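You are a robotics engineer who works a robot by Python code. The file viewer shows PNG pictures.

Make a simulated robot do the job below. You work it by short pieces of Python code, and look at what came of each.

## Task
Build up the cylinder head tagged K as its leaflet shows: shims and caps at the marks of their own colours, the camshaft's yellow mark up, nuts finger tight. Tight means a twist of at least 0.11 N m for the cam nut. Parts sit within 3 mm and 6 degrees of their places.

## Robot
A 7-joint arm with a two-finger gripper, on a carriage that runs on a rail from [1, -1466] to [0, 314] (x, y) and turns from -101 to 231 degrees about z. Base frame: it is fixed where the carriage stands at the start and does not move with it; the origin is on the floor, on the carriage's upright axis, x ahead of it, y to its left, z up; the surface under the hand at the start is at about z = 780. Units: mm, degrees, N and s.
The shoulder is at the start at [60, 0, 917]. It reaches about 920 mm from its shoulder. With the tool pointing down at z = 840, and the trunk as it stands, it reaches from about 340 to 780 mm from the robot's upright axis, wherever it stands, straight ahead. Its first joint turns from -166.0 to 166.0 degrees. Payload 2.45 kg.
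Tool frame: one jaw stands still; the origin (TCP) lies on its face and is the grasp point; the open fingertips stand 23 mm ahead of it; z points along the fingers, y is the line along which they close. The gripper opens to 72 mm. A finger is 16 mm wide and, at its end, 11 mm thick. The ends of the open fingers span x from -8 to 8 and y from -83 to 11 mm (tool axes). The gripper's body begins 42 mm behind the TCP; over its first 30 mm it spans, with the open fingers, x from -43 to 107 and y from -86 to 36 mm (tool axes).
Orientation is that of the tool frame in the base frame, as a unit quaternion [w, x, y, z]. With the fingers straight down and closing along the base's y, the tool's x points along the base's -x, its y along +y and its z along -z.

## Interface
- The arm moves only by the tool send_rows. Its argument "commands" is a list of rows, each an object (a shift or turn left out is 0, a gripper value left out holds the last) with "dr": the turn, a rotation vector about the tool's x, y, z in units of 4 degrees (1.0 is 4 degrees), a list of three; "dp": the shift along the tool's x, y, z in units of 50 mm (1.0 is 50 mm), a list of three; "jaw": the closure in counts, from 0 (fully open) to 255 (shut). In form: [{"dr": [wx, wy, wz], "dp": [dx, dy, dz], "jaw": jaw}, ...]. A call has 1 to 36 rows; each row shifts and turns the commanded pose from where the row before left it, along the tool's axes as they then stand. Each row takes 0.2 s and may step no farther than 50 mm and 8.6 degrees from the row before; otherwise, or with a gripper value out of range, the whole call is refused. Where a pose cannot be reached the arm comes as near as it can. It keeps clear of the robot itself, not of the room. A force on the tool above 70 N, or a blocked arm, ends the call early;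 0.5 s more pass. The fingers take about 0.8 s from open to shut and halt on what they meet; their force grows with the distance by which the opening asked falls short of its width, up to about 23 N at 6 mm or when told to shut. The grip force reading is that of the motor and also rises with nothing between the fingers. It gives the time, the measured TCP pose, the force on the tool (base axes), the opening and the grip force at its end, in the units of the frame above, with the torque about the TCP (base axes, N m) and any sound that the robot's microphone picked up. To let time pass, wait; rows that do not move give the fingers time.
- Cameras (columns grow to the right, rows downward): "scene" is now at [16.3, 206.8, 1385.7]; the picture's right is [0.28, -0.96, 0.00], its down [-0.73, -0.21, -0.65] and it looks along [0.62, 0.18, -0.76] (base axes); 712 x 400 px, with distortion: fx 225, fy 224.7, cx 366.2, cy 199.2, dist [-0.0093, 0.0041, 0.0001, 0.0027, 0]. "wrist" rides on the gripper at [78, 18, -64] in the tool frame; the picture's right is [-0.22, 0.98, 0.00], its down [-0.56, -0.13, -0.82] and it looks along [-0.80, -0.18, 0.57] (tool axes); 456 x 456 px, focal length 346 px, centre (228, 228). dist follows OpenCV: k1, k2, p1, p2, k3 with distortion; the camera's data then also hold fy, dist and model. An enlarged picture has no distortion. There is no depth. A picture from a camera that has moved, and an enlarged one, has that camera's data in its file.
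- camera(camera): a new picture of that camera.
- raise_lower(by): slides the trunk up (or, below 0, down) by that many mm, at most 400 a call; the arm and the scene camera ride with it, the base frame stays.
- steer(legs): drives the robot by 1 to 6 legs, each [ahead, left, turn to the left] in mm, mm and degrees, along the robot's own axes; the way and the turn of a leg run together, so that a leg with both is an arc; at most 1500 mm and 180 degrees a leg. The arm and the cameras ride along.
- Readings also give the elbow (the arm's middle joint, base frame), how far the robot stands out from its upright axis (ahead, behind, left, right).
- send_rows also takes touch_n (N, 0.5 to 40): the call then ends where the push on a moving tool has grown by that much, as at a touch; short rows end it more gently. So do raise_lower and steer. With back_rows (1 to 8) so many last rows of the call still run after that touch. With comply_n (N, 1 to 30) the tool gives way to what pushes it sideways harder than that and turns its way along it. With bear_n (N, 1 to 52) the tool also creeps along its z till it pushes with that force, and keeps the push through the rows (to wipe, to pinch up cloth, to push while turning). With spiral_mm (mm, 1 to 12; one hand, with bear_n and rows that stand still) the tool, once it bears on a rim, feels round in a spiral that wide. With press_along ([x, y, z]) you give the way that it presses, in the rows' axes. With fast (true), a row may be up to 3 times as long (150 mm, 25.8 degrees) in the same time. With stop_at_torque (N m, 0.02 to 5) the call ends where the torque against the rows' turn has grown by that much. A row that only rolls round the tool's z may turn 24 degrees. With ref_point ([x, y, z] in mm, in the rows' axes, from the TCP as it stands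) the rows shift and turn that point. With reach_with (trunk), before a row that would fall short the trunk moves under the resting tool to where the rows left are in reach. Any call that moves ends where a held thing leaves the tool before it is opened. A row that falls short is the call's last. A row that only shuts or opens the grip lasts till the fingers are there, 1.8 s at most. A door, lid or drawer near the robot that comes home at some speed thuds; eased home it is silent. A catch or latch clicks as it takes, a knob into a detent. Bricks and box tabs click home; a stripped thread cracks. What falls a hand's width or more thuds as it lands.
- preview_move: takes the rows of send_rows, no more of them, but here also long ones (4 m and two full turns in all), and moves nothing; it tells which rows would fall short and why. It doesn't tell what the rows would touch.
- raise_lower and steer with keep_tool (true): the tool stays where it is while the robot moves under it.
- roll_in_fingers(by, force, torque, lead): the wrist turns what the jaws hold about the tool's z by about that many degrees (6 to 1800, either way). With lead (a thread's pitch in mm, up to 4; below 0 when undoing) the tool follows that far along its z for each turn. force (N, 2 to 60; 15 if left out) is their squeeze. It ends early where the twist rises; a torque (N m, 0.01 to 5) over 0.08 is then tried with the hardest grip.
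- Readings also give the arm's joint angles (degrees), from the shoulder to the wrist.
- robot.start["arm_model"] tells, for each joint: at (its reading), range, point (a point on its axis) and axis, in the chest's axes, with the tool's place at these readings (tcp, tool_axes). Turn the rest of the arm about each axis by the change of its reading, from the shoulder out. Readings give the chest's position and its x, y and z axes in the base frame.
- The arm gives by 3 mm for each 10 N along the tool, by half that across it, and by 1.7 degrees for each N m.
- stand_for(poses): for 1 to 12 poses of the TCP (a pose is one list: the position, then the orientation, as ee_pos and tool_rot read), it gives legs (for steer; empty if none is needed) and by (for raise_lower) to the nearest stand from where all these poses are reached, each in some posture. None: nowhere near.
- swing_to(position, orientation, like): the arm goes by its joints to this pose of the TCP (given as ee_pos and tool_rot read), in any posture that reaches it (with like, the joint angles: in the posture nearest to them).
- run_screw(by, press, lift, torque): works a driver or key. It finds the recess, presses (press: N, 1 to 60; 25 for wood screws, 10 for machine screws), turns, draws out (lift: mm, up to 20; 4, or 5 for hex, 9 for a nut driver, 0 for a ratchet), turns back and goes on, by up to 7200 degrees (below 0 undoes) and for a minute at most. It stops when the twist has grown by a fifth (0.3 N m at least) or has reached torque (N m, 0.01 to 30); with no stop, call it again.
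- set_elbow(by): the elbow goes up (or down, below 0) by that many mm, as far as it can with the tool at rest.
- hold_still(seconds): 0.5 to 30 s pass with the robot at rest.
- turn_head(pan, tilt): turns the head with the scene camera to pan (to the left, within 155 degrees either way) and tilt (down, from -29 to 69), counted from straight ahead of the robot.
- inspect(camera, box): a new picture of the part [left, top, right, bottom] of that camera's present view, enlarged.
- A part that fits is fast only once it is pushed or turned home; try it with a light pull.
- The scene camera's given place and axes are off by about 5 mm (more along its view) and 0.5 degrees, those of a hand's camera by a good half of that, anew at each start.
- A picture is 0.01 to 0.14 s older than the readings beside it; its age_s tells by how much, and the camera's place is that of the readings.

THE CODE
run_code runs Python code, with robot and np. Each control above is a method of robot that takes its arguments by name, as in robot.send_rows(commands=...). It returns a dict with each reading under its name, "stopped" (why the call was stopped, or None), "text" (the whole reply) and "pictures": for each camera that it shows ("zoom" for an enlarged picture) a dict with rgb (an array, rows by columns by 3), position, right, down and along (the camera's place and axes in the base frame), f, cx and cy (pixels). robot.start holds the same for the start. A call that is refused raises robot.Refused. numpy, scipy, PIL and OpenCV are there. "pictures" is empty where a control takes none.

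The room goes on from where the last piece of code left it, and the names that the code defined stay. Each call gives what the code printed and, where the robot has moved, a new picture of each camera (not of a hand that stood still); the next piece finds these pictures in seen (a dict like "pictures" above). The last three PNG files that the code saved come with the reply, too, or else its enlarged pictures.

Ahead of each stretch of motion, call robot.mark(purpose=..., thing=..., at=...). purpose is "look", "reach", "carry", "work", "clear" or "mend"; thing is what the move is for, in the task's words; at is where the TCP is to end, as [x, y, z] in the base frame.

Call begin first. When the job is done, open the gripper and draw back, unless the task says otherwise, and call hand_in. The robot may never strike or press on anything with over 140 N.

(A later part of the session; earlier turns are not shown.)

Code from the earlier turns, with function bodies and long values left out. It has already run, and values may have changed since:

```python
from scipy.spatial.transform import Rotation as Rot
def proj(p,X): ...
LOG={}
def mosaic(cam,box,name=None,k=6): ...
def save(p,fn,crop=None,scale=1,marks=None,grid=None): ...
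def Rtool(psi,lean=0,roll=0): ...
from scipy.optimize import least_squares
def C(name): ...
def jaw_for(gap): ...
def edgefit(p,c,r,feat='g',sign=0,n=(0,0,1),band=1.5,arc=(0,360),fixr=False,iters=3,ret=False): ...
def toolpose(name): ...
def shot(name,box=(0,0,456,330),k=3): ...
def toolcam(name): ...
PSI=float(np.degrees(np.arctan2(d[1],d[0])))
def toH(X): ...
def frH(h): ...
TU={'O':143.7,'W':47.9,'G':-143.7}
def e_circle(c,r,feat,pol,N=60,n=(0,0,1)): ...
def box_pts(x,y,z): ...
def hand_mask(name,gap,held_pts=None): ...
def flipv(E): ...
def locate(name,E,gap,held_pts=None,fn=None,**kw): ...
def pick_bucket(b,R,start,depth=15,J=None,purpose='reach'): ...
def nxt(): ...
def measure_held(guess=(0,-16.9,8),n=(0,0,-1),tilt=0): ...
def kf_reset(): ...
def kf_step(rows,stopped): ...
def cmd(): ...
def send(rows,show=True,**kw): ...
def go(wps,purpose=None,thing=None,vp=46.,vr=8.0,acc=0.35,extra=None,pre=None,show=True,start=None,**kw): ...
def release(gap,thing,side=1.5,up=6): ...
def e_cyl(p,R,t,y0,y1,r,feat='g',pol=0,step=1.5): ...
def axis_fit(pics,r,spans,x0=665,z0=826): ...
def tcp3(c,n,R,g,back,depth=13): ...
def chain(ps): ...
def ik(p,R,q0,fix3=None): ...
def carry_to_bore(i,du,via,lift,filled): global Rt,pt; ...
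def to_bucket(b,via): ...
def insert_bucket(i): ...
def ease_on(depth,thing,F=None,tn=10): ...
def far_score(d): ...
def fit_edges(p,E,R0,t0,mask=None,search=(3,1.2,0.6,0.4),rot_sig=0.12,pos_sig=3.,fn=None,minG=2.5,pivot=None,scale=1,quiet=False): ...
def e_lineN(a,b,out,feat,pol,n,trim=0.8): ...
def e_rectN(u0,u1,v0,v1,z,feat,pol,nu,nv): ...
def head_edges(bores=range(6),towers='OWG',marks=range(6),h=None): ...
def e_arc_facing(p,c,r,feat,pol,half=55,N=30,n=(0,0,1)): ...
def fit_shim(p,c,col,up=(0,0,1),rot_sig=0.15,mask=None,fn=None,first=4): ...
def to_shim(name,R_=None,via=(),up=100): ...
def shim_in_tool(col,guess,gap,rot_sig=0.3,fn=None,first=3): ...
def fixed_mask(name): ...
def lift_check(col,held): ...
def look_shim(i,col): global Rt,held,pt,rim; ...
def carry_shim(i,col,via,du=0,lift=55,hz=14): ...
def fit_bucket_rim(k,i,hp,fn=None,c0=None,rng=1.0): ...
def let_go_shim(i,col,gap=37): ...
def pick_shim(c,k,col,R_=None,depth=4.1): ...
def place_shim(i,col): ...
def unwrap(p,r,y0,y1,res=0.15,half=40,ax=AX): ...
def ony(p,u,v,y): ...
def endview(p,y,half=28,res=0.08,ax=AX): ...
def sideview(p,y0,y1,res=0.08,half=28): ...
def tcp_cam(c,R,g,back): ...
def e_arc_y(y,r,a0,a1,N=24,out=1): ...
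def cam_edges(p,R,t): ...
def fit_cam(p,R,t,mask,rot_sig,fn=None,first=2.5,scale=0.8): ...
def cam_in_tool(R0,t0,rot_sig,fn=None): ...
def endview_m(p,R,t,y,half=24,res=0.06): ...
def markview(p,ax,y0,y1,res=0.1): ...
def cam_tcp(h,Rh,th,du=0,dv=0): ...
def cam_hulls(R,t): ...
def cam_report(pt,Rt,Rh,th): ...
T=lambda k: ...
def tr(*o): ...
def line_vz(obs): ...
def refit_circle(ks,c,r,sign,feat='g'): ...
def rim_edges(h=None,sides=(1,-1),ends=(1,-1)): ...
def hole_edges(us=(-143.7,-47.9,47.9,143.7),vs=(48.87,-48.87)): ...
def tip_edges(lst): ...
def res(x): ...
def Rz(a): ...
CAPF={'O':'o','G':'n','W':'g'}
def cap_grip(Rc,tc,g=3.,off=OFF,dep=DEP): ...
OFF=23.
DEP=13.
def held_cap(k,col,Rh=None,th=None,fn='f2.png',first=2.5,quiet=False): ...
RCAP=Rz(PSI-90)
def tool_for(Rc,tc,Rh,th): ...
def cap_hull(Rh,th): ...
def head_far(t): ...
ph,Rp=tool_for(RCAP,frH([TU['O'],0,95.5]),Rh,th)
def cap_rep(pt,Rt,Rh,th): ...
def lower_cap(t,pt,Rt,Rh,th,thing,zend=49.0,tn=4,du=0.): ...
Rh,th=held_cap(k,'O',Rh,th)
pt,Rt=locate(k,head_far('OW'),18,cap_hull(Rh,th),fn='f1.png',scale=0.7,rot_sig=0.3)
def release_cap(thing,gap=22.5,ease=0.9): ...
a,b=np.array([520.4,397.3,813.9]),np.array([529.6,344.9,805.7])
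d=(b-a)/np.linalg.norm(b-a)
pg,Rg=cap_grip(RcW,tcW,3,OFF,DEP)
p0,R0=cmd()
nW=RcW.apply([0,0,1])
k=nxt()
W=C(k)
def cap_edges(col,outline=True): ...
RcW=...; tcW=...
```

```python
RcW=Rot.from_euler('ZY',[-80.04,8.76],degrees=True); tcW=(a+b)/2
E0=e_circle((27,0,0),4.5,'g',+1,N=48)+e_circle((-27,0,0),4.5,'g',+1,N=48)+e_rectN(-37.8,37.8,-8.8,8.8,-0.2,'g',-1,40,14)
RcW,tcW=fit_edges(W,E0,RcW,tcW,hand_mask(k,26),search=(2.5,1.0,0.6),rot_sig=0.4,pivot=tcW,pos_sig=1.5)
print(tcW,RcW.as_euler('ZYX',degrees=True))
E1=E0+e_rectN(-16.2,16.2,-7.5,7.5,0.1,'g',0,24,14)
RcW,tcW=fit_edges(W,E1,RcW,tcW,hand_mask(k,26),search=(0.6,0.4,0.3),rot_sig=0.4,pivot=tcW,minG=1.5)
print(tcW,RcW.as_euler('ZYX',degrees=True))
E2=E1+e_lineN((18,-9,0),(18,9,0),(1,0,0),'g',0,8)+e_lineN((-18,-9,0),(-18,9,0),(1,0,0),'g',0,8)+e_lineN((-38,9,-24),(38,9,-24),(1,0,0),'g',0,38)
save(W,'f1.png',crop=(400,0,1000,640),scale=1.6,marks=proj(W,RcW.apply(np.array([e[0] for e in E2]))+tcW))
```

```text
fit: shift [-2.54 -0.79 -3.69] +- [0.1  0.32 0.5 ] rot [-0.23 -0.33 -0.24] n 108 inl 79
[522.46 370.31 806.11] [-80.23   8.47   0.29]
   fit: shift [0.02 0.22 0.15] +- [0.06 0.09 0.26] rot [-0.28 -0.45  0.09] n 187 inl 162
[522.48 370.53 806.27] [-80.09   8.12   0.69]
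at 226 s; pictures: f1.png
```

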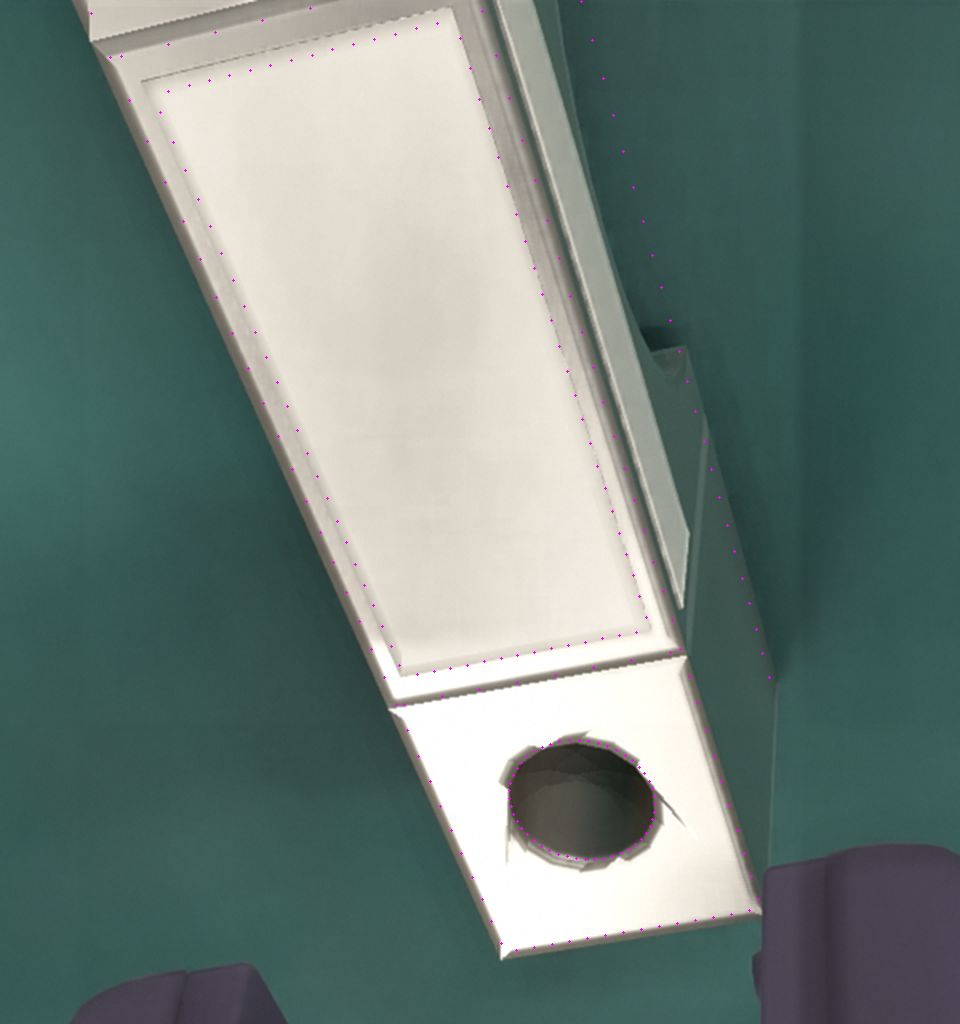

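```python
def pnp(W,Xm,uv,R0,t0,rot_sig=0.5,pos_sig=5):
    Xm=np.array(Xm,float); uv=np.array(uv,float)
    f=lambda x:np.concatenate([(proj(W,(Rot.from_rotvec(np.radians(x[3:]))*R0).apply(Xm)+t0+x[:3])-uv).ravel()/1.2,x[:3]/pos_sig,x[3:]/rot_sig])
    s_=least_squares(f,np.zeros(6)); x=s_.x; print('   pnp res',np.round(s_.fun[:-6]*1.2,1),'sd',np.sqrt(np.diag(np.linalg.inv(s_.jac.T@s_.jac))))
    return Rot.from_rotvec(np.radians(x[3:]))*R0,t0+x[:3]
uv=np.array([(141,81),(454,8),(651,630),(400,676),(389,709),(686,656),(502,959),(762,914),(582,800),(92,42)])/1.6+[400,0]
Xm=[(-16.2,-7.5,.15),(-16.2,7.5,.15),(16.2,7.5,.15),(16.2,-7.5,.15),(18.2,-9,-.2),(18.2,9,-.2),(38,-9,-.3),(38,9,-.3),(27,0,-.1),(-18,-9,-.3)]
RcW,tcW=pnp(W,Xm,uv,Rot.from_euler('ZY',[-80.04,8.76],degrees=True),(a+b)/2); print(tcW,RcW.as_euler('ZYX',degrees=True))
print('low bottom corner',tcW+RcW.apply([38,0,-24]),' grip point',tcW+RcW.apply([23,0,0]))
```

```text
pnp res [ 0.2  0.7 -0.6 -1.3  0.   0.5 -0.6  1.5 -0.7 -0.6  0.2 -2.3 -1.9 -0.9
  2.6 -0.3 -0.9  1.9  1.4  0.6] sd [0.09 0.11 0.33 0.27 0.33 0.12]
[522.98 371.88 809.3 ] [-80.48   8.89   0.62]
low bottom corner [528.83 338.55 779.72]  grip point [526.74 349.47 805.75]
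at 226 s; pictures: none, as the robot has not moved
```

```python
RcW=Rot.from_euler('ZY',[-80.45,8.85],degrees=True); nW=RcW.apply([0,0,1])
p1,Rg=cap_grip(RcW,tcW,2.0,OFF,DEP); p2,_=cap_grip(RcW,tcW,0.4,OFF,DEP)
r=go([(p1+16*nW,Rg,None,6),(p1+4*nW,Rg,None,3),(p2,Rg,None)],'reach','white cap',vp=20,start=toolpose(k),extra=[{'jaw':255},{}])
k=nxt(); shot(k,(0,0,456,330),k=4)
def cap_edges(col,outline=True):
    E=e_circle((27,0,0),4.5,'g',+1,N=48)+e_circle((-27,0,0),4.5,'g',+1,N=48)
    E+=e_rectN(-16.2,16.2,-7.5,7.5,0.1,CAPF[col],-1 if col!='W' else 0,24,14)
    if outline: E+=e_rectN(-37.6,37.6,-8.6,8.6,0,'g',0,40,14)
    return E
Rh,th=held_cap(k,'W',first=1.0)
```

```text
t 228.5 tcp [536.6, 349.5, 815.4] q [-0.06, 0.643, 0.762, 0.051] F [-0.5, -0.4, 0.1] T [-0.01, -0.01, 0.0] gap 17.5 grip 23.0 stop None j [29.4, 45.9, -4.1, 109.0, 16.3, 33.9, 47.4]
    ['mean force: [-0.28, -0.05, 0.29]', "joints allow a turn about the tool's z of: [220.0, -290.0]"]
   rows 6 err [ 0.32 -0.01 -0.25] rot err [ 0.18 -0.    0.13]
   fit: shift [ 0.16  0.36 -1.65] +- [0.12 0.07 0.18] rot [-1.14  0.57  0.28] n 214 inl 154
   held [23.16 -8.64  8.35] ypr [-0.27  0.57  1.14]
at 229 s; pictures: scene, wrist, f2.png
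```

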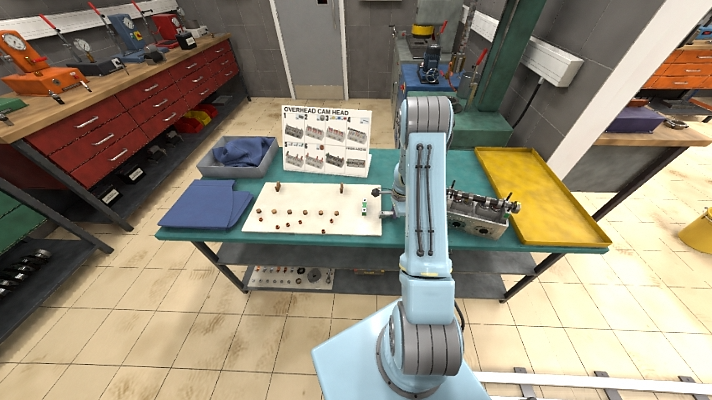

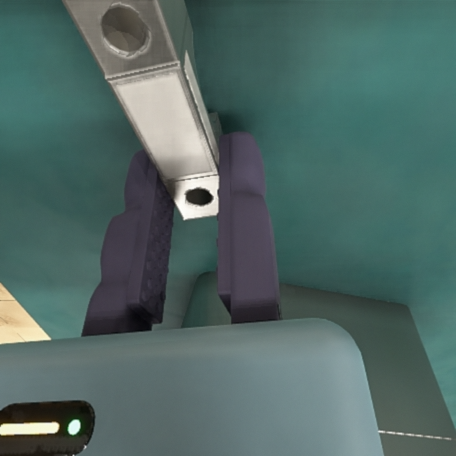

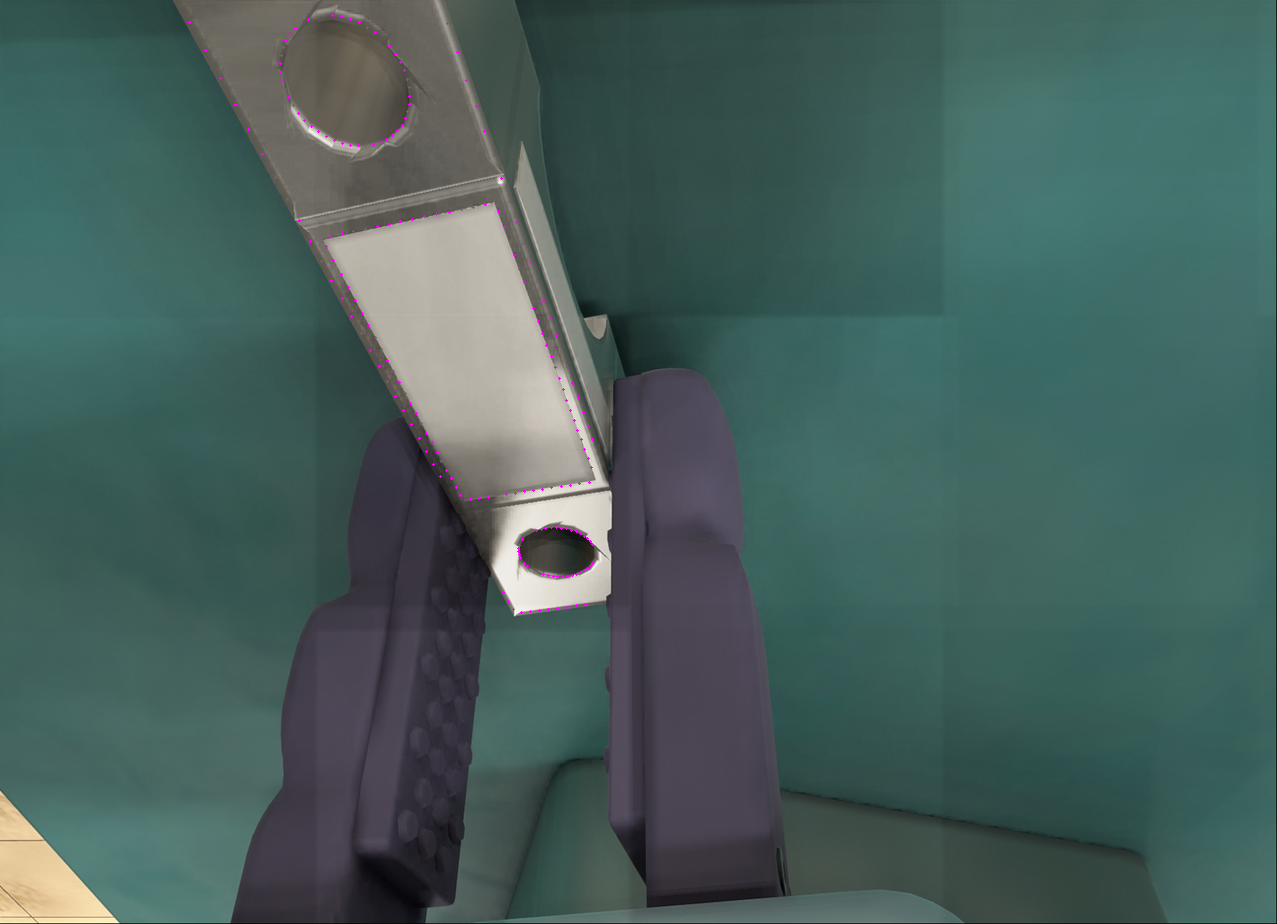

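```python
p=mosaic('scene',[440,175,530,235],'S18'); save(p,'hd.png',scale=1.8)
save(T('W65'),'a1.png',crop=(0,0,900,900))
```

```text
at 229 s; pictures: hd.png, a1.png
```

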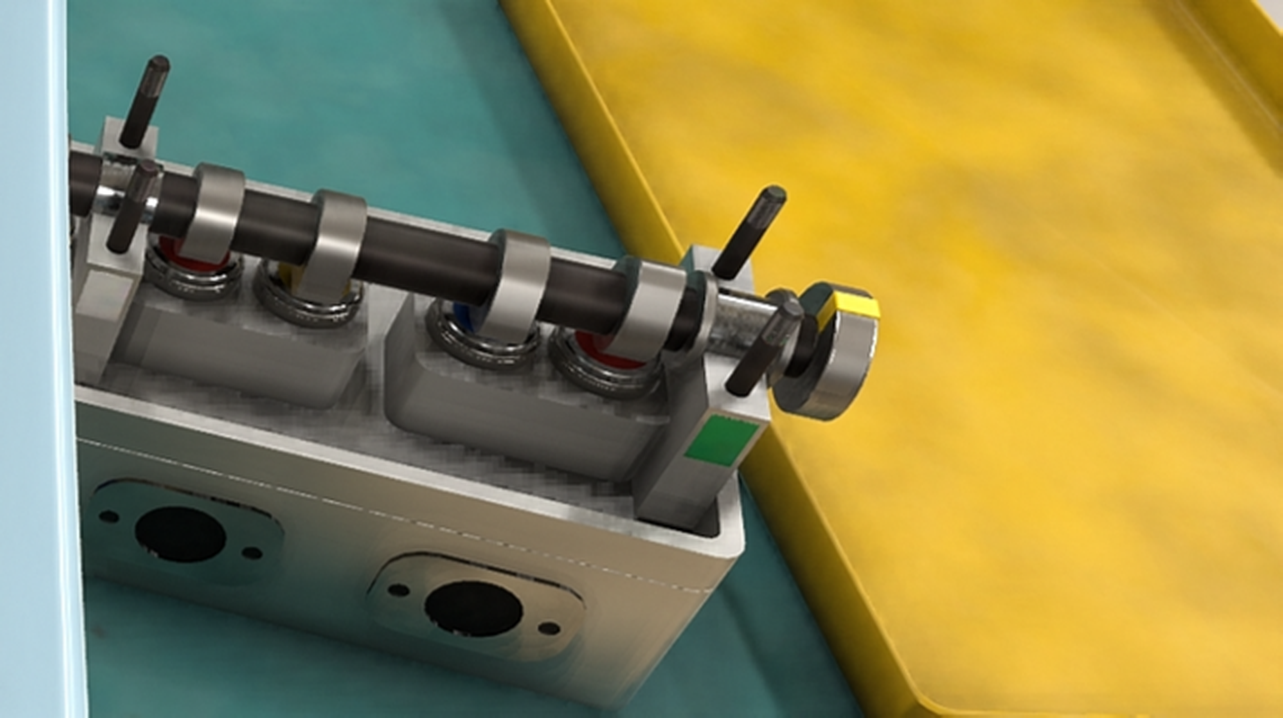

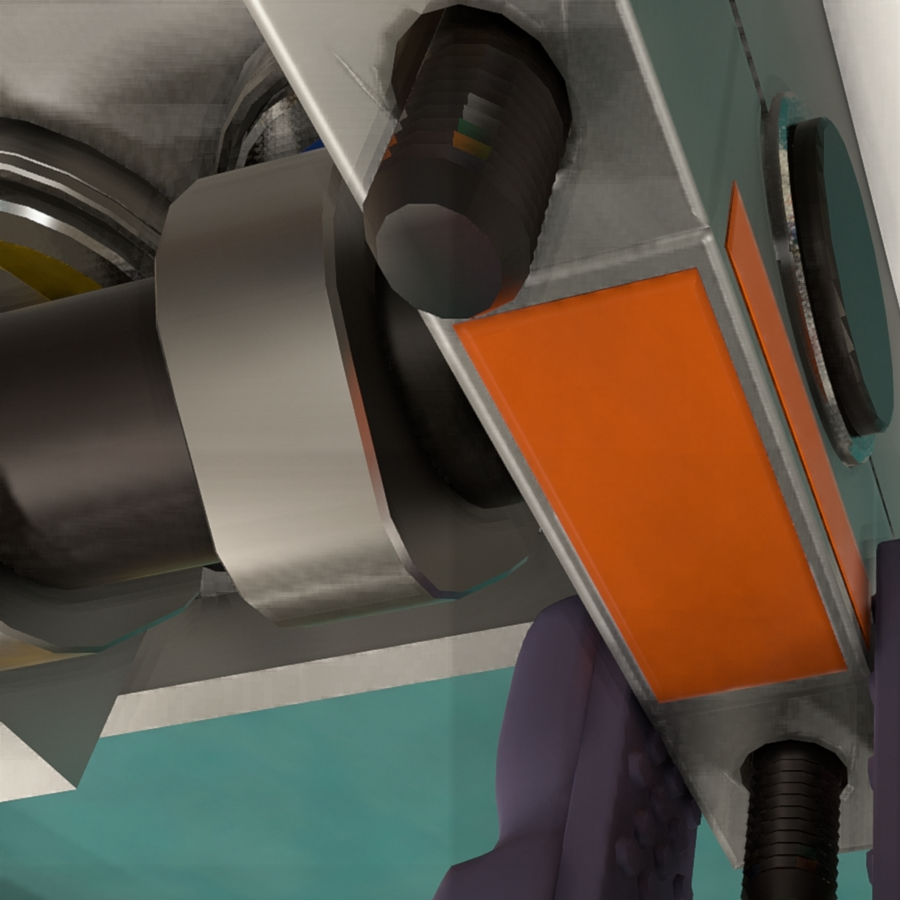

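```python
Rh0=Rtool(0).inv()*Rot.from_euler('ZYX',[-0.2,0.4,0.1],degrees=True)
ph,Rp=tool_for(RCAP,frH([TU['W'],0,95.5]),Rh0,th); print(ph)
p0,R0=cmd()
r=go([(p0+[0,0,40],R0,None,20),(p0+[5,-8,200],None,None,70),(ph+[0,25,26],Rp,None,25),(ph,Rp,None)],'carry','white cap',vp=40,vr=7,extra=[{}])
k=nxt(); shot(k,(0,0,456,330),k=4)
Rh,th=held_cap(k,'W',Rh0,th,first=1.0)
def capO_edges(t,col): 
    Rm=Rz(-90); return [(np.array([TU[t],0,49.72])+np.array([e[0][1],e[0][0],e[0][2]]),e[1][[1,0,2]],e[2][[1,0,2]],e[3],e[4]) for e in e_rectN(-16.2,16.2,-7.5,7.5,0.1,CAPF[col],-1,24,14)]
pt,Rt=locate(k,head_far('W'),18,cap_hull(Rh,th),fn='f1.png',scale=0.7,rot_sig=0.3); cap_rep(pt,Rt,Rh,th)
```

```text
[573.29 148.86 984.78]
t 231.9 tcp [573.6, 147.9, 983.5] q [0.006, 0.146, 0.989, -0.003] F [0.7, -0.6, -0.3] T [-0.03, 0.03, 0.02] gap 17.5 grip 23.0 stop None j [50.1, 35.5, -0.2, 90.2, -16.9, 62.6, -20.2]
    ["joints allow a turn about the tool's z of: [300.0, -180.0]"]
   rows 15 err [ 0.31 -0.96 -1.28] rot err [-0.23 -0.28  0.19]
   fit: shift [ 0.05 -0.04  2.11] +- [0.13 0.07 0.19] rot [-0.94 -3.78 -0.04] n 209 inl 162
   held [23.21 -8.68 10.46] ypr [-0.18 -3.37  1.05]
   fit: shift [ 0.1  -0.03 -0.15] +- [0.28 0.12 0.16] rot [-0.03 -0.1  -0.01] n 222 inl 215
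   cap top centre [47.42 -0.08 92.91] ypr [ 0.16 -4.03  0.9 ] hole bottoms [47.88 28.53 70.87] [ 47.73 -25.33  67.07]
at 232 s; pictures: scene, wrist, f2.png, f1.png
```

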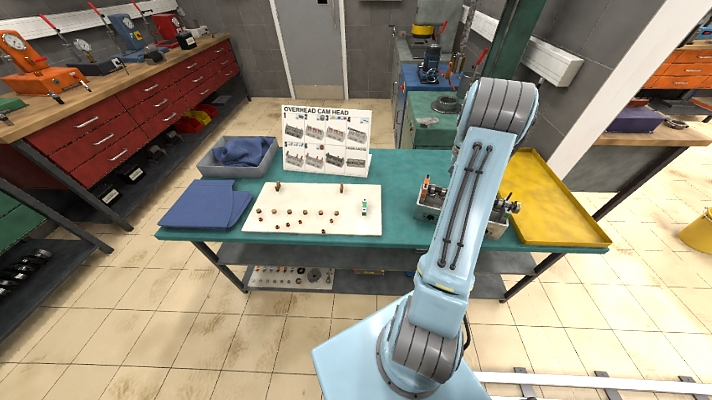

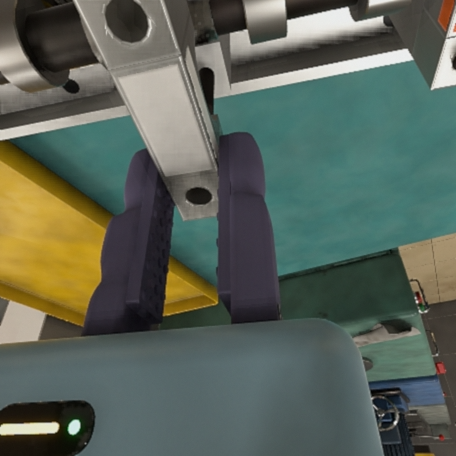

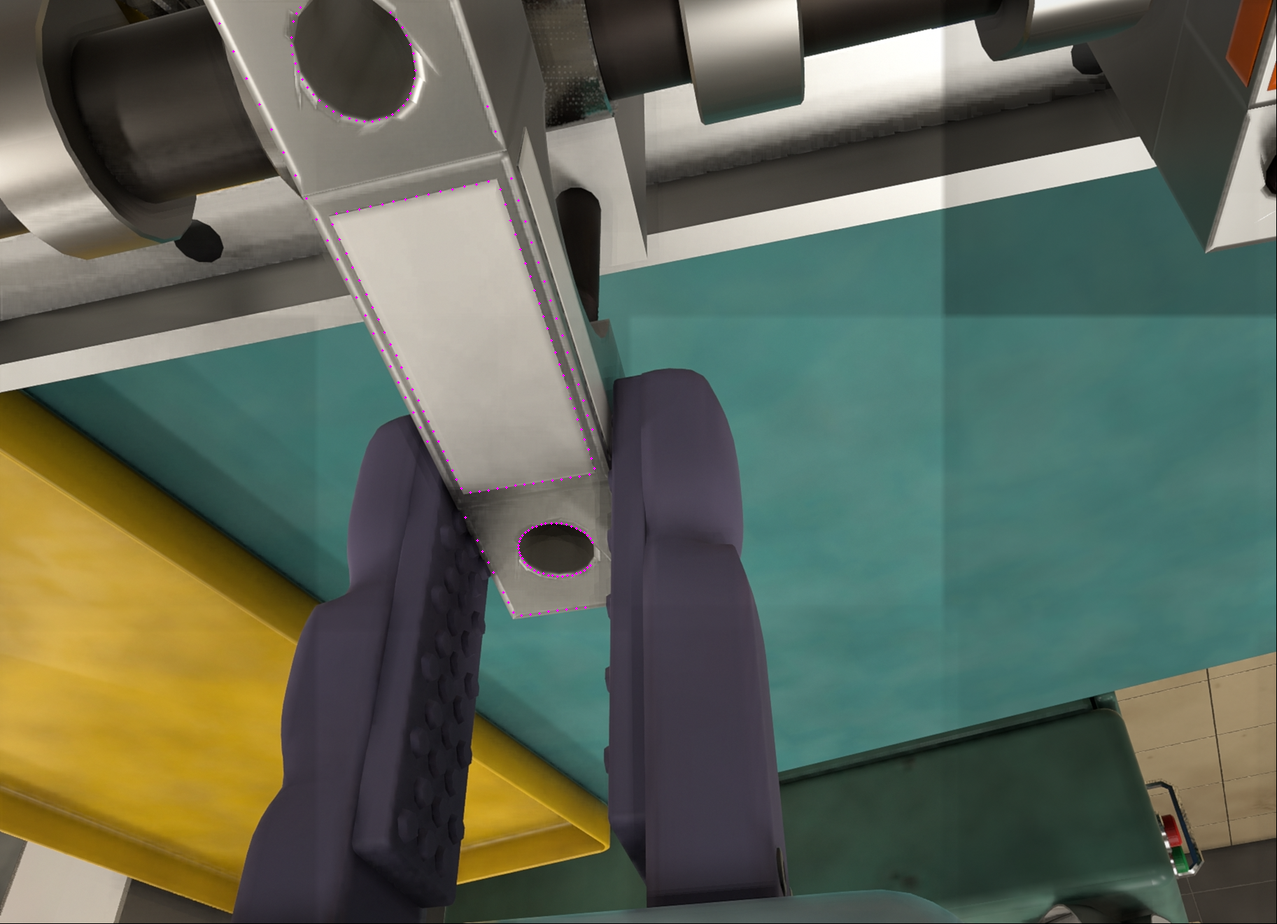

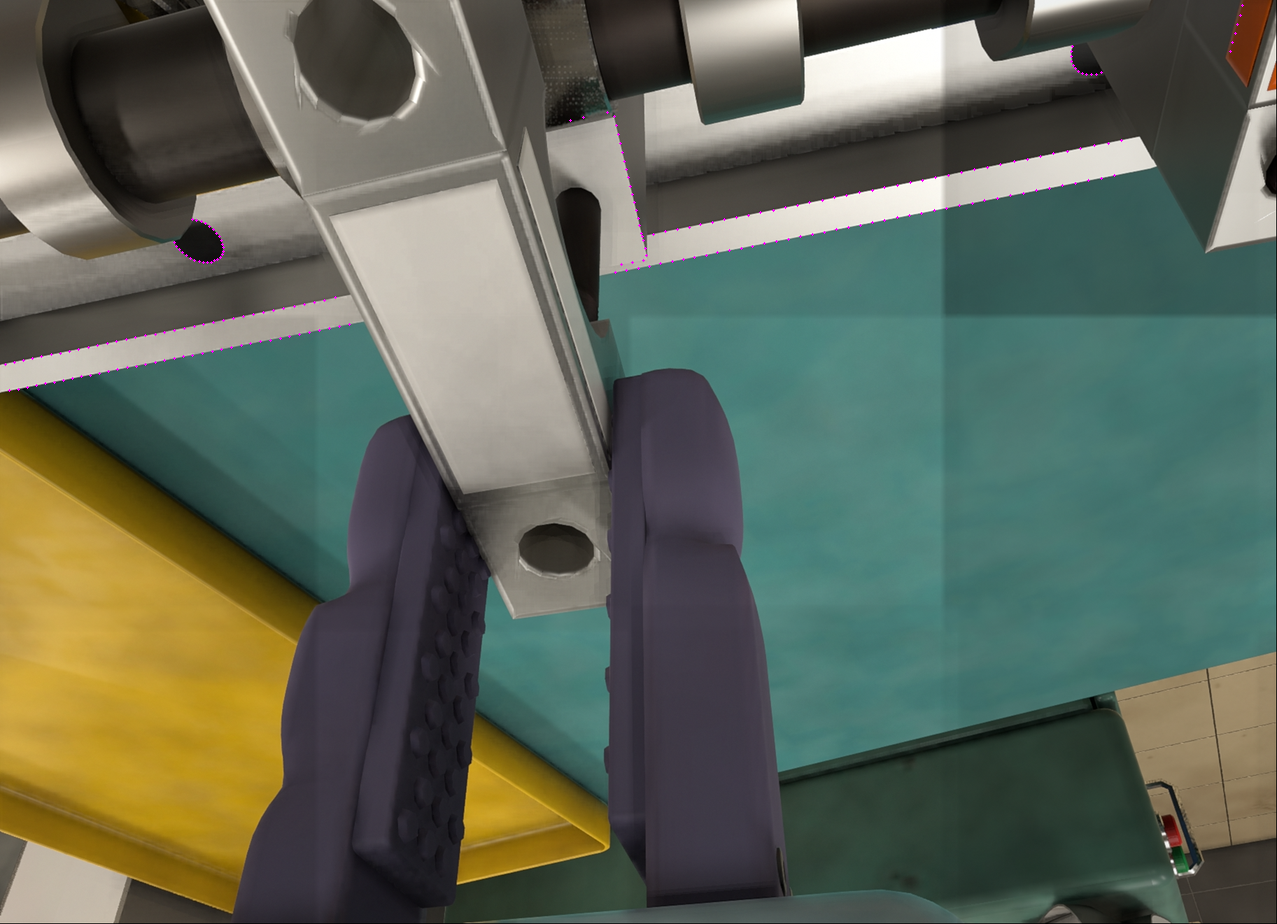

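```python
k=nxt(); shot(k,(0,0,456,330),k=4)
Rh,th=held_cap(k,'W',Rh,th,first=1.0,quiet=True)
Rh,th=held_cap(k,'W',Rh,th,first=0.6)
pt,Rt=locate(k,head_far('W'),18,cap_hull(Rh,th),rot_sig=0.3); cap_rep(pt,Rt,Rh,th)
tc=toolcam(k)
E2=e_lineN((-38,9,-24),(38,9,-24),(1,0,0),'g',0,38)+e_lineN((13.3,9,-24),(13.3,-9,-24),(1,0,0),'g',0,10)+cap_edges('W')
save(tc,'f1.png',crop=(300,0,950,900),scale=1.2,marks=proj(tc,Rh.apply(np.array([e[0] for e in E2]))+th))
```

```text
held [22.66 -8.97 11.25] ypr [ 0.09 -4.52 -0.28]
   fit: shift [-0.04 -0.02  0.06] +- [0.11 0.06 0.16] rot [ 0.11 -0.06 -0.  ] n 207 inl 160
   held [22.62 -8.99 11.31] ypr [ 0.1  -4.58 -0.39]
   fit: shift [ 0.1  -0.03 -0.15] +- [0.28 0.12 0.16] rot [-0.03 -0.1  -0.01] n 223 inl 216
   cap top centre [47.11  0.51 92.07] ypr [ 0.45 -5.24 -0.54] hole bottoms [47.11 29.59 70.64] [ 46.69 -24.18  65.71]
at 232 s; pictures: f2.png, f1.png
```

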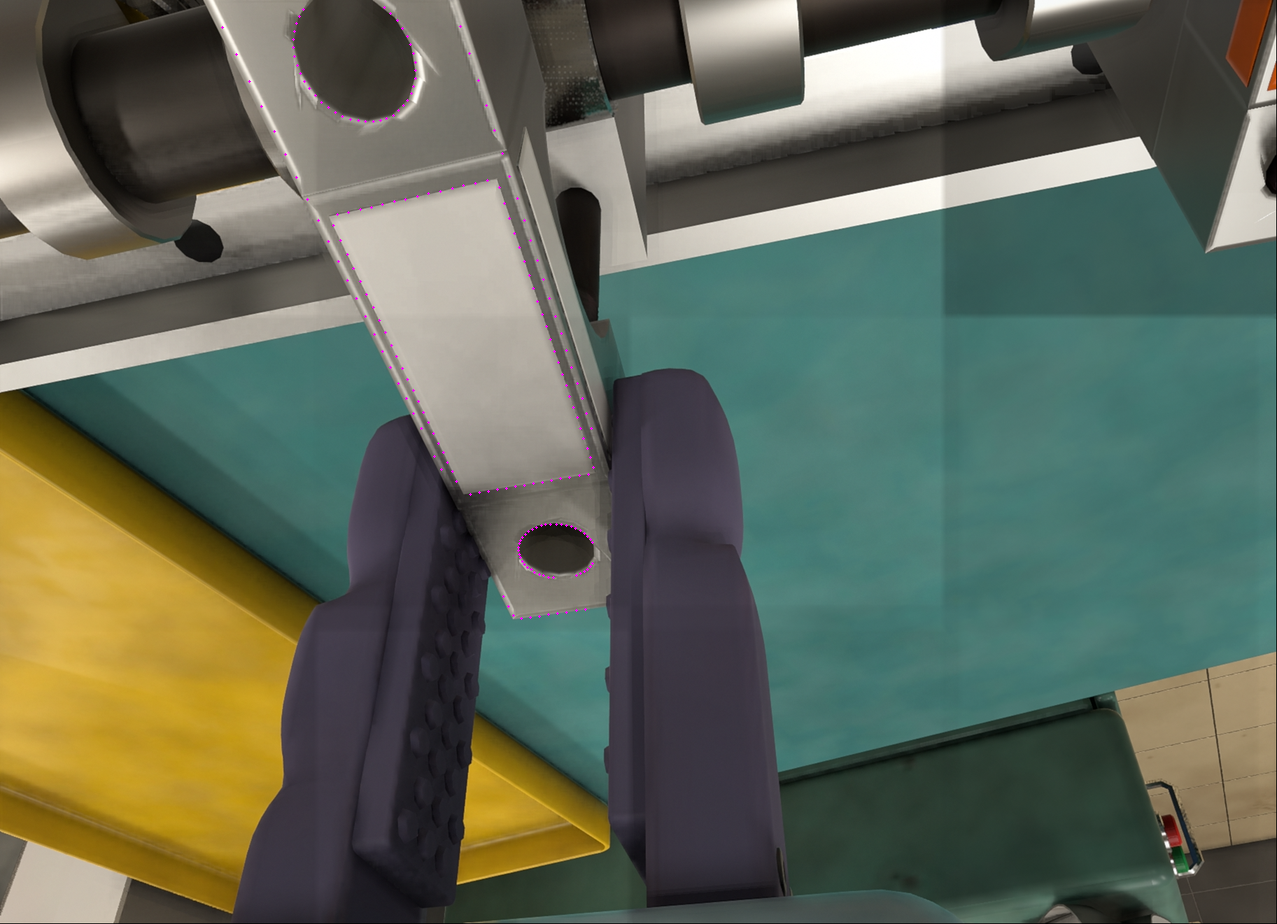

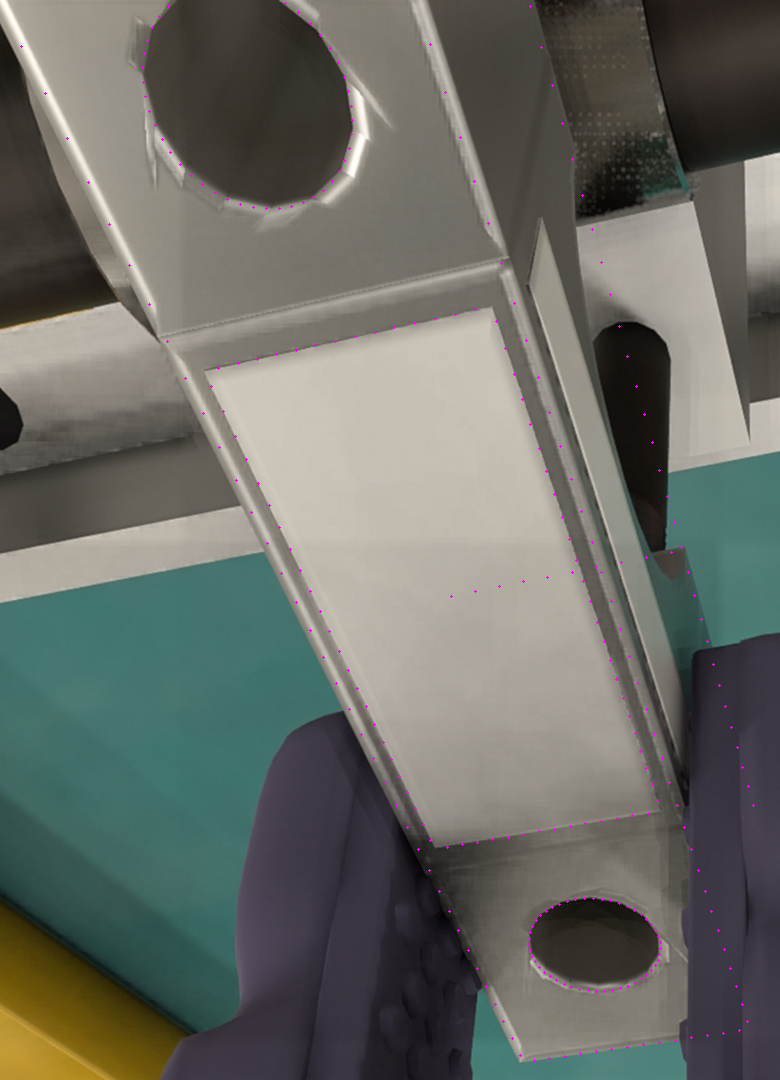

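```python
from PIL import Image, ImageDraw
def tiles(k,pts,h=22,sc=6):
    out=[]
    for u,v in pts:
        u,v=int(round(u)),int(round(v)); im=Image.fromarray(LOG[k]['rgb'][v-h:v+h,u-h:u+h]).resize((2*h*sc,)*2,Image.BICUBIC); d=ImageDraw.Draw(im)
        d.line([(h*sc-6,h*sc),(h*sc+6,h*sc)],fill=(255,0,255)); d.line([(h*sc,h*sc-6),(h*sc,h*sc+6)],fill=(255,0,255)); d.text((3,3),f'{u},{v}',fill=(255,255,0)); out.append(np.array(im))
    return np.hstack(out)
po=np.array([(318,227),(489,187),(591,468),(459,490),(603,305)])/0.7; pw=np.array([(332,214),(498,180),(594,473),(464,493),(609,320)])/0.7
save(np.vstack([tiles('W64',po),tiles(k,pw)]),'f1.png')
```

```text
at 232 s; pictures: f1.png
```

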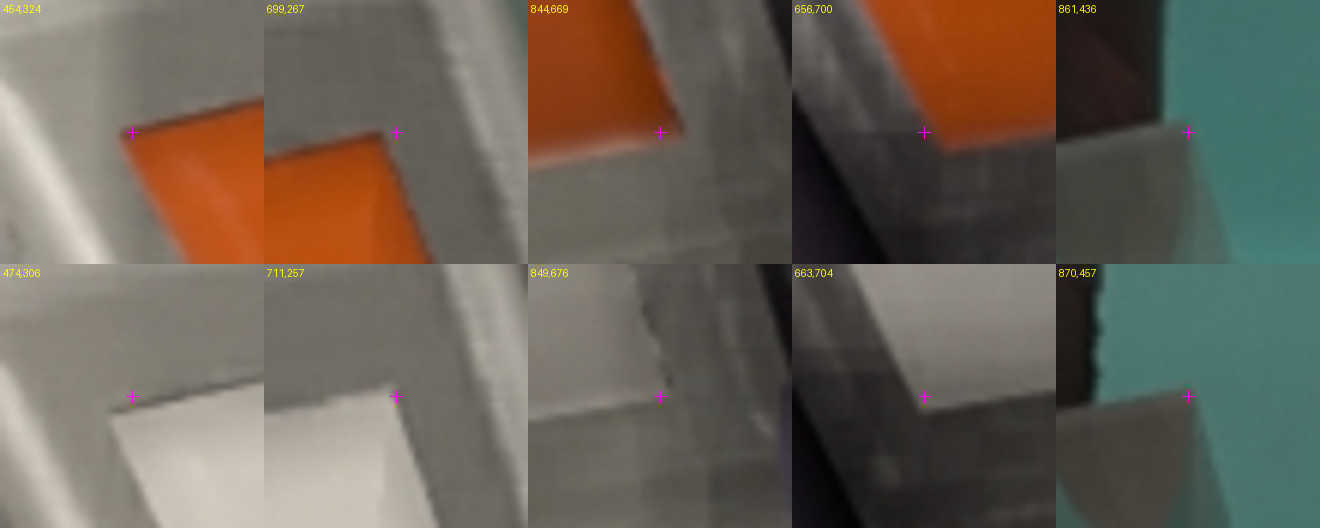

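```python
def tile_uv(cs,xy,h=22,sc=6): return np.array([(c[0]+((x%(2*h*sc))-h*sc)/sc,c[1]+((y%(2*h*sc))-h*sc)/sc) for c,(x,y) in zip(cs,xy)])
uo=tile_uv([(454,324),(699,267),(844,669),(656,700),(861,436)],[(118,133),(383,130),(684,135),(942,153),(1186,120)])
uw=tile_uv([(474,306),(711,257),(849,676),(663,704),(870,457)],[(108,414),(396,384),(675,399),(921,413),(1189,386)])
Xm=np.array([(-16.2,-7.5,.15),(-16.2,7.5,.15),(16.2,7.5,.15),(16.2,-7.5,.15),(13.3,9,-24)])
def holes_uv(tc,Rh,th):
    out=[]
    for x in (27,-27):
        c,r_,q=edgefit(tc,Rh.apply([x,0,-0.1])+th,4.5,'g',+1,n=Rh.apply([0,0,1]),band=0.8); out.append(proj(tc,c[None])[0])
    return np.array(out)
Xm2=np.vstack([Xm,[(27,0,-.1),(-27,0,-.1)]])
RO0=Rtool(0).inv()*Rot.from_euler('ZYX',[0.5,0.1,0.1],degrees=True); tO0=np.array([23.45,-9.1,9.85]); tcO_=toolcam('W64')
uo2=np.vstack([uo,holes_uv(tcO_,RO0,tO0)]); uw2=np.vstack([uw,holes_uv(tc,Rh,th)])
RO1,tO1=pnp(tcO_,Xm2,uo2,RO0,tO0,rot_sig=2); print(tO1,(Rtool(0)*RO1).as_euler('ZYX',degrees=True))
RW1,tW1=pnp(tc,Xm2,uw2,Rh,th,rot_sig=2); print(tW1,(Rtool(0)*RW1).as_euler('ZYX',degrees=True))
bias=uo2-proj(tcO_,RO0.apply(Xm2)+tO0)
RW2,tW2=pnp(tc,Xm2,uw2-bias,Rh,th,rot_sig=2); print(tW2,(Rtool(0)*RW2).as_euler('ZYX',degrees=True))
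cap_rep(pt,Rt,RW1,tW1); cap_rep(pt,Rt,RW2,tW2)
```

```text
pnp res [ 0.3  0.5 -0.5  0.5 -0.   0.5  0.3 -0.2 -0.2  0.  -0.  -0.4  0.2 -0.9] sd [0.13 0.08 0.21 0.23 0.19 0.12]
[23.41 -9.12  9.95] [ 0.51 -0.08 -0.31]
   pnp res [-0.1  0.3 -0.3  0.8 -0.2 -0.5  0.1  0.1 -0.   0.2  0.2 -0.1  0.3 -0.8] sd [0.12 0.08 0.21 0.24 0.21 0.12]
[22.84 -8.85 11.03] [-0.1  -4.02  0.  ]
   pnp res [-0.3 -0.2  0.2  0.3 -0.2 -1.  -0.2  0.3  0.2  0.1  0.2  0.4  0.1  0.1] sd [0.12 0.08 0.21 0.24 0.21 0.12]
[22.88 -8.83 10.92] [-0.11 -3.82  0.43]
   cap top centre [47.25  0.29 92.35] ypr [ 0.25 -4.68 -0.15] hole bottoms [47.31 29.16 70.64] [ 47.08 -24.66  66.23]
   cap top centre [47.27  0.25 92.45] ypr [ 0.24 -4.47  0.28] hole bottoms [47.51 29.04 70.63] [ 47.28 -24.8   66.42]
at 232 s; pictures: none, as the robot has not moved
```

```python
def lower_cap(t,pt,Rt,Rh,th,thing,zend=49.0,tn=4,du=0.,z1=89.5):
    z0=toH(pt+Rt.apply(th))[2]
    pa,Ra=tool_for(RCAP,frH([TU[t]+du,0,min(z0-1,z1)]),Rh,th); pb,_=tool_for(RCAP,frH([TU[t]+du,0,zend]),Rh,th)
    return go([(pa,Ra,None,0.5),(pb,Ra,None)],'carry',thing,vp=4.5,vr=2.0,acc=0.5,start=(pt,Rt),touch_n=tn)
Rh=Rtool(0).inv()*Rot.from_euler('ZYX',[-0.1,-3.9,0.2],degrees=True); th=tW2
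r=lower_cap('W',pt,Rt,Rh,th,'white cap',z1=90.5)
k=nxt(); shot(k,(0,0,456,330),k=4)
Rh,th=held_cap(k,'W',Rh,th,first=1.0)
pt,Rt=locate(k,head_far(''),18,cap_hull(Rh,th),fn='f1.png',scale=0.7,rot_sig=0.3); cap_rep(pt,Rt,Rh,th)
```

```text
t 234.9 tcp [573.3, 149.1, 939.4] q [-0.037, 0.149, 0.988, 0.005] F [-0.7, 0.3, 0.0] T [-0.01, 0.03, 0.04] gap 17.5 grip 23.1 stop None j [50.8, 40.9, 0.9, 88.9, -18.2, 63.7, -19.3]
    ["joints allow a turn about the tool's z of: [300.0, -180.0]"]
   rows 13 err [-0.5   0.23  0.31] rot err [ 0.23  0.32 -0.06]
   fit: shift [-0.22 -0.13  0.27] +- [0.13 0.07 0.19] rot [ 0.35 -0.32 -0.12] n 185 inl 132
   held [22.66 -8.96 11.19] ypr [ 0.04 -4.22 -0.15]
   fit: shift [-0.54  0.58 -0.76] +- [0.62 0.85 0.63] rot [-0.04 -0.08  0.03] n 143 inl 143
   cap top centre [47.56 -0.09 49.42] ypr [ 0.01 -0.01 -0.18] hole bottoms [47.49 26.91 25.42] [ 47.48 -27.09  25.41]
at 235 s; pictures: scene, wrist, f2.png, f1.png
```

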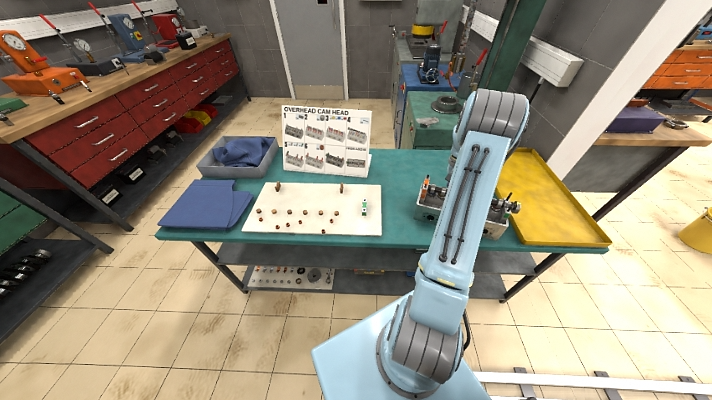

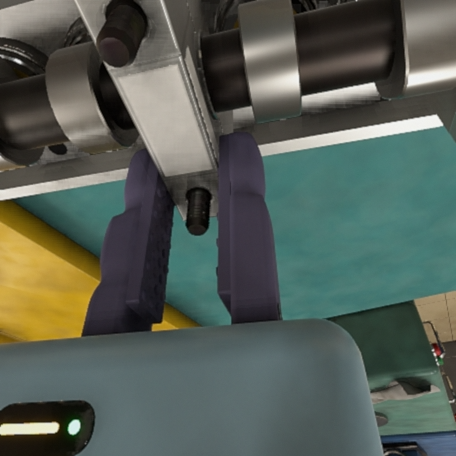

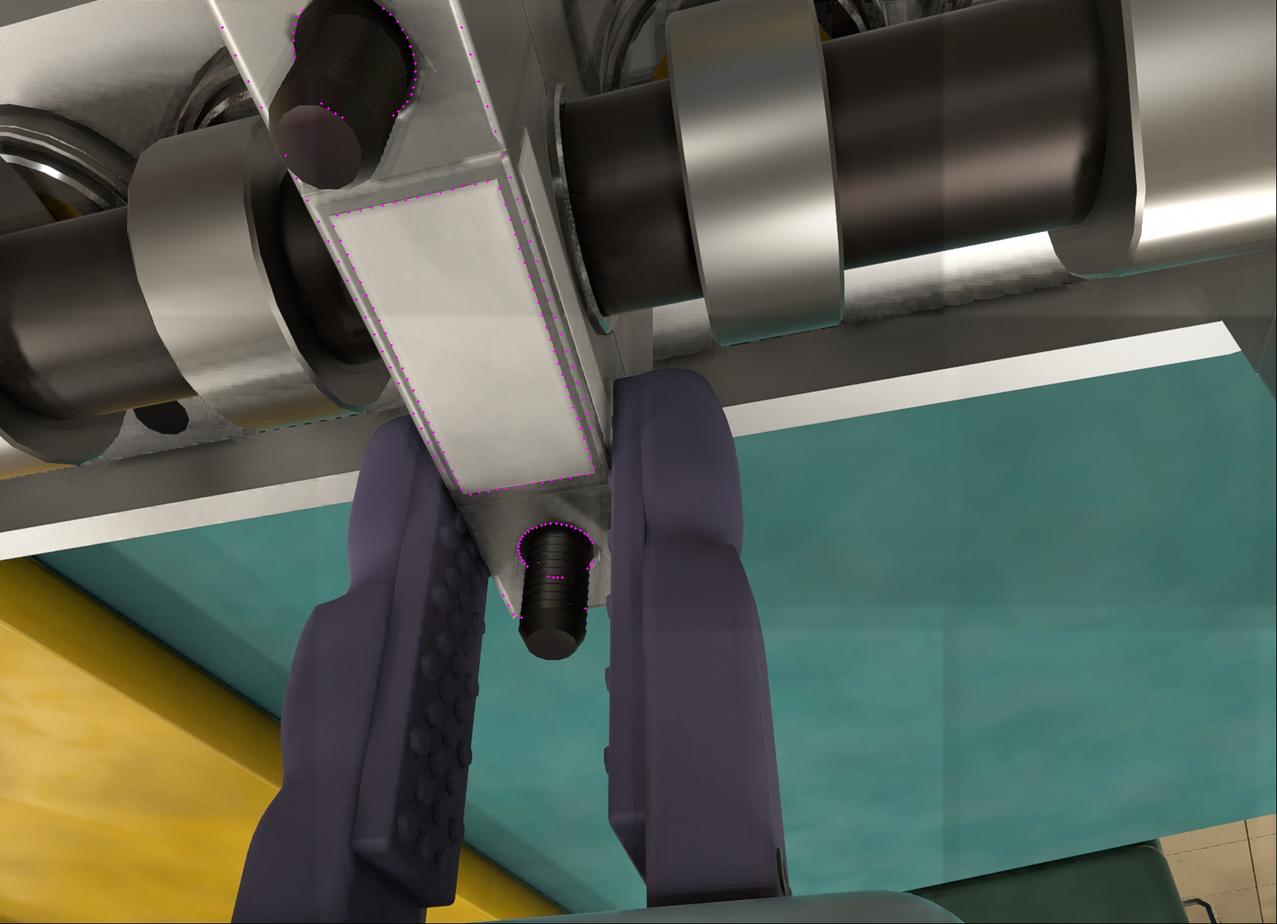

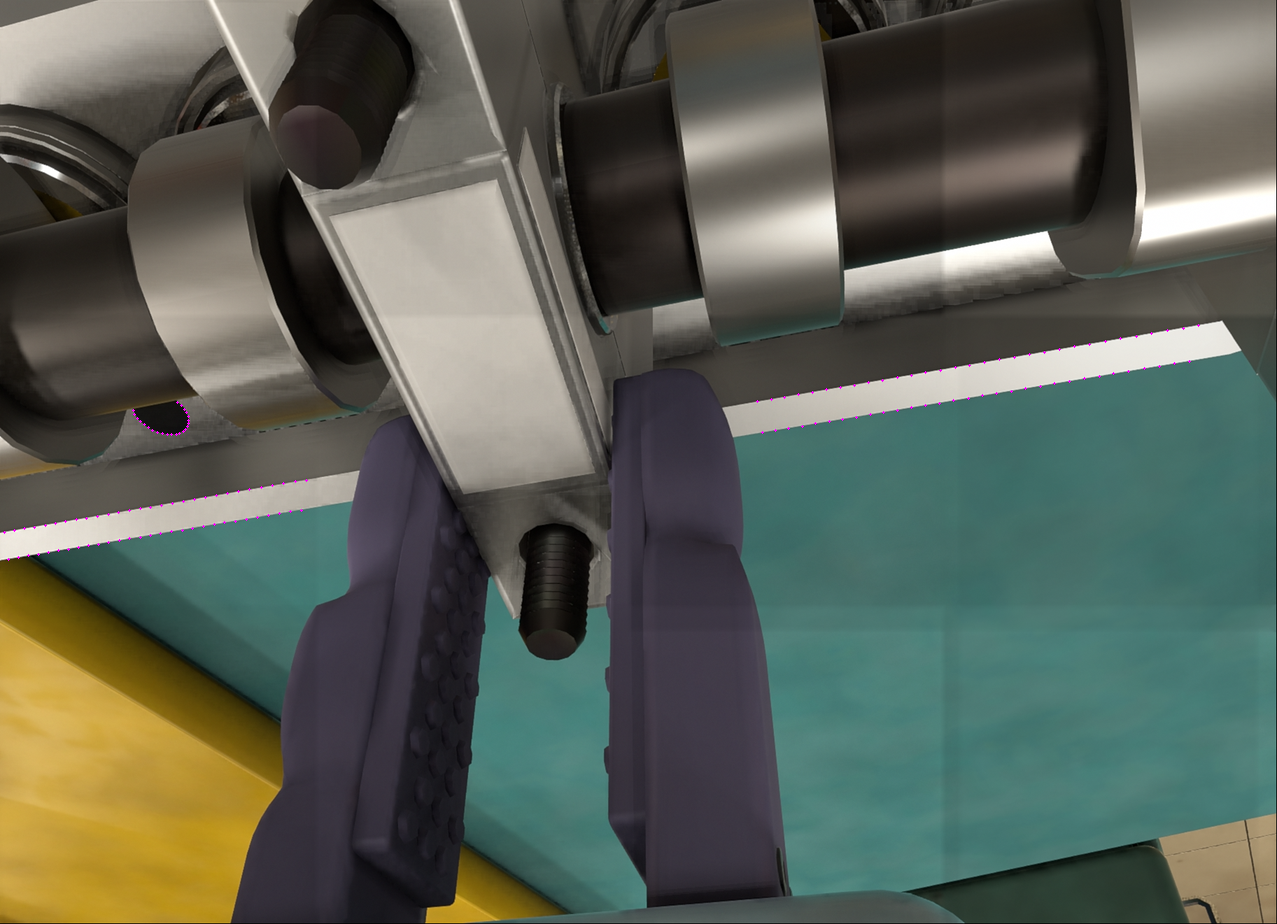

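```python
RcG,tcG=Rz(-179.9),np.array([560.45,469.55,814.6])
pg,Rg=cap_grip(RcG,tcG,3,OFF,DEP); print(pg)
p0,R0=cmd()
robot.mark(purpose='clear',thing='white cap',at=[round(float(v),1) for v in p0+[0,0,12]])
send([{'jaw':jaw_for(22.5)},{'dp':[0,0.9/50,0]}])
p0,R0=cmd()
r=go([(p0+[0,0,42],R0,None,12),(p0+[0,40,85],Rtool(-35),None,40),([555,330,1015],Rtool(-110),jaw_for(26),70),(pg+[0,-10,95],Rtool(-172),jaw_for(26),40),(pg+[0,0,36],Rg,None)],'reach','green cap',vr=8.4)
k=nxt(); shot(k,(0,0,456,330),k=4); W=C(k)
RcG,tcG=fit_edges(W,cap_edges('G'),RcG,tcG,hand_mask(k,26),search=(3,1.2,0.6,0.4),rot_sig=0.6,pivot=tcG,fn='f1.png',scale=0.7)
print(k,tcG,RcG.as_euler('ZYX',degrees=True))
```

```text
[537.47 457.51 824.6 ]
t 236.0 tcp [572.9, 149.3, 939.2] q [-0.037, 0.149, 0.988, 0.005] F [1.0, 0.6, 0.6] T [-0.01, -0.01, -0.02] gap 23.0 grip 0.1 stop None j [50.7, 40.9, 0.9, 89.0, -18.2, 63.7, -19.2]
    ["joints allow a turn about the tool's z of: [300.0, -180.0]"]
t 241.0 tcp [536.5, 457.0, 859.4] q [0.001, 1.0, 0.0, 0.002] F [-0.6, -0.2, -0.4] T [0.01, -0.02, 0.02] gap 25.4 grip 0.2 stop None j [-6.7, 45.9, -33.1, 107.1, 27.0, 44.7, 149.0]
    ["joints allow a turn about the tool's z of: [110.0, -360.0]"]
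   rows 23 err [-0.97 -0.51 -1.2 ] rot err [-0.11 -0.23 -0.1 ]
   fit: shift [-1.41  0.52 -1.52] +- [0.13 0.07 0.27] rot [-0.1   0.14 -0.15] n 189 inl 133
W71 [559.04 470.07 813.08] [179.95  -0.14   0.1 ]
at 241 s; pictures: scene, wrist, f1.png
```

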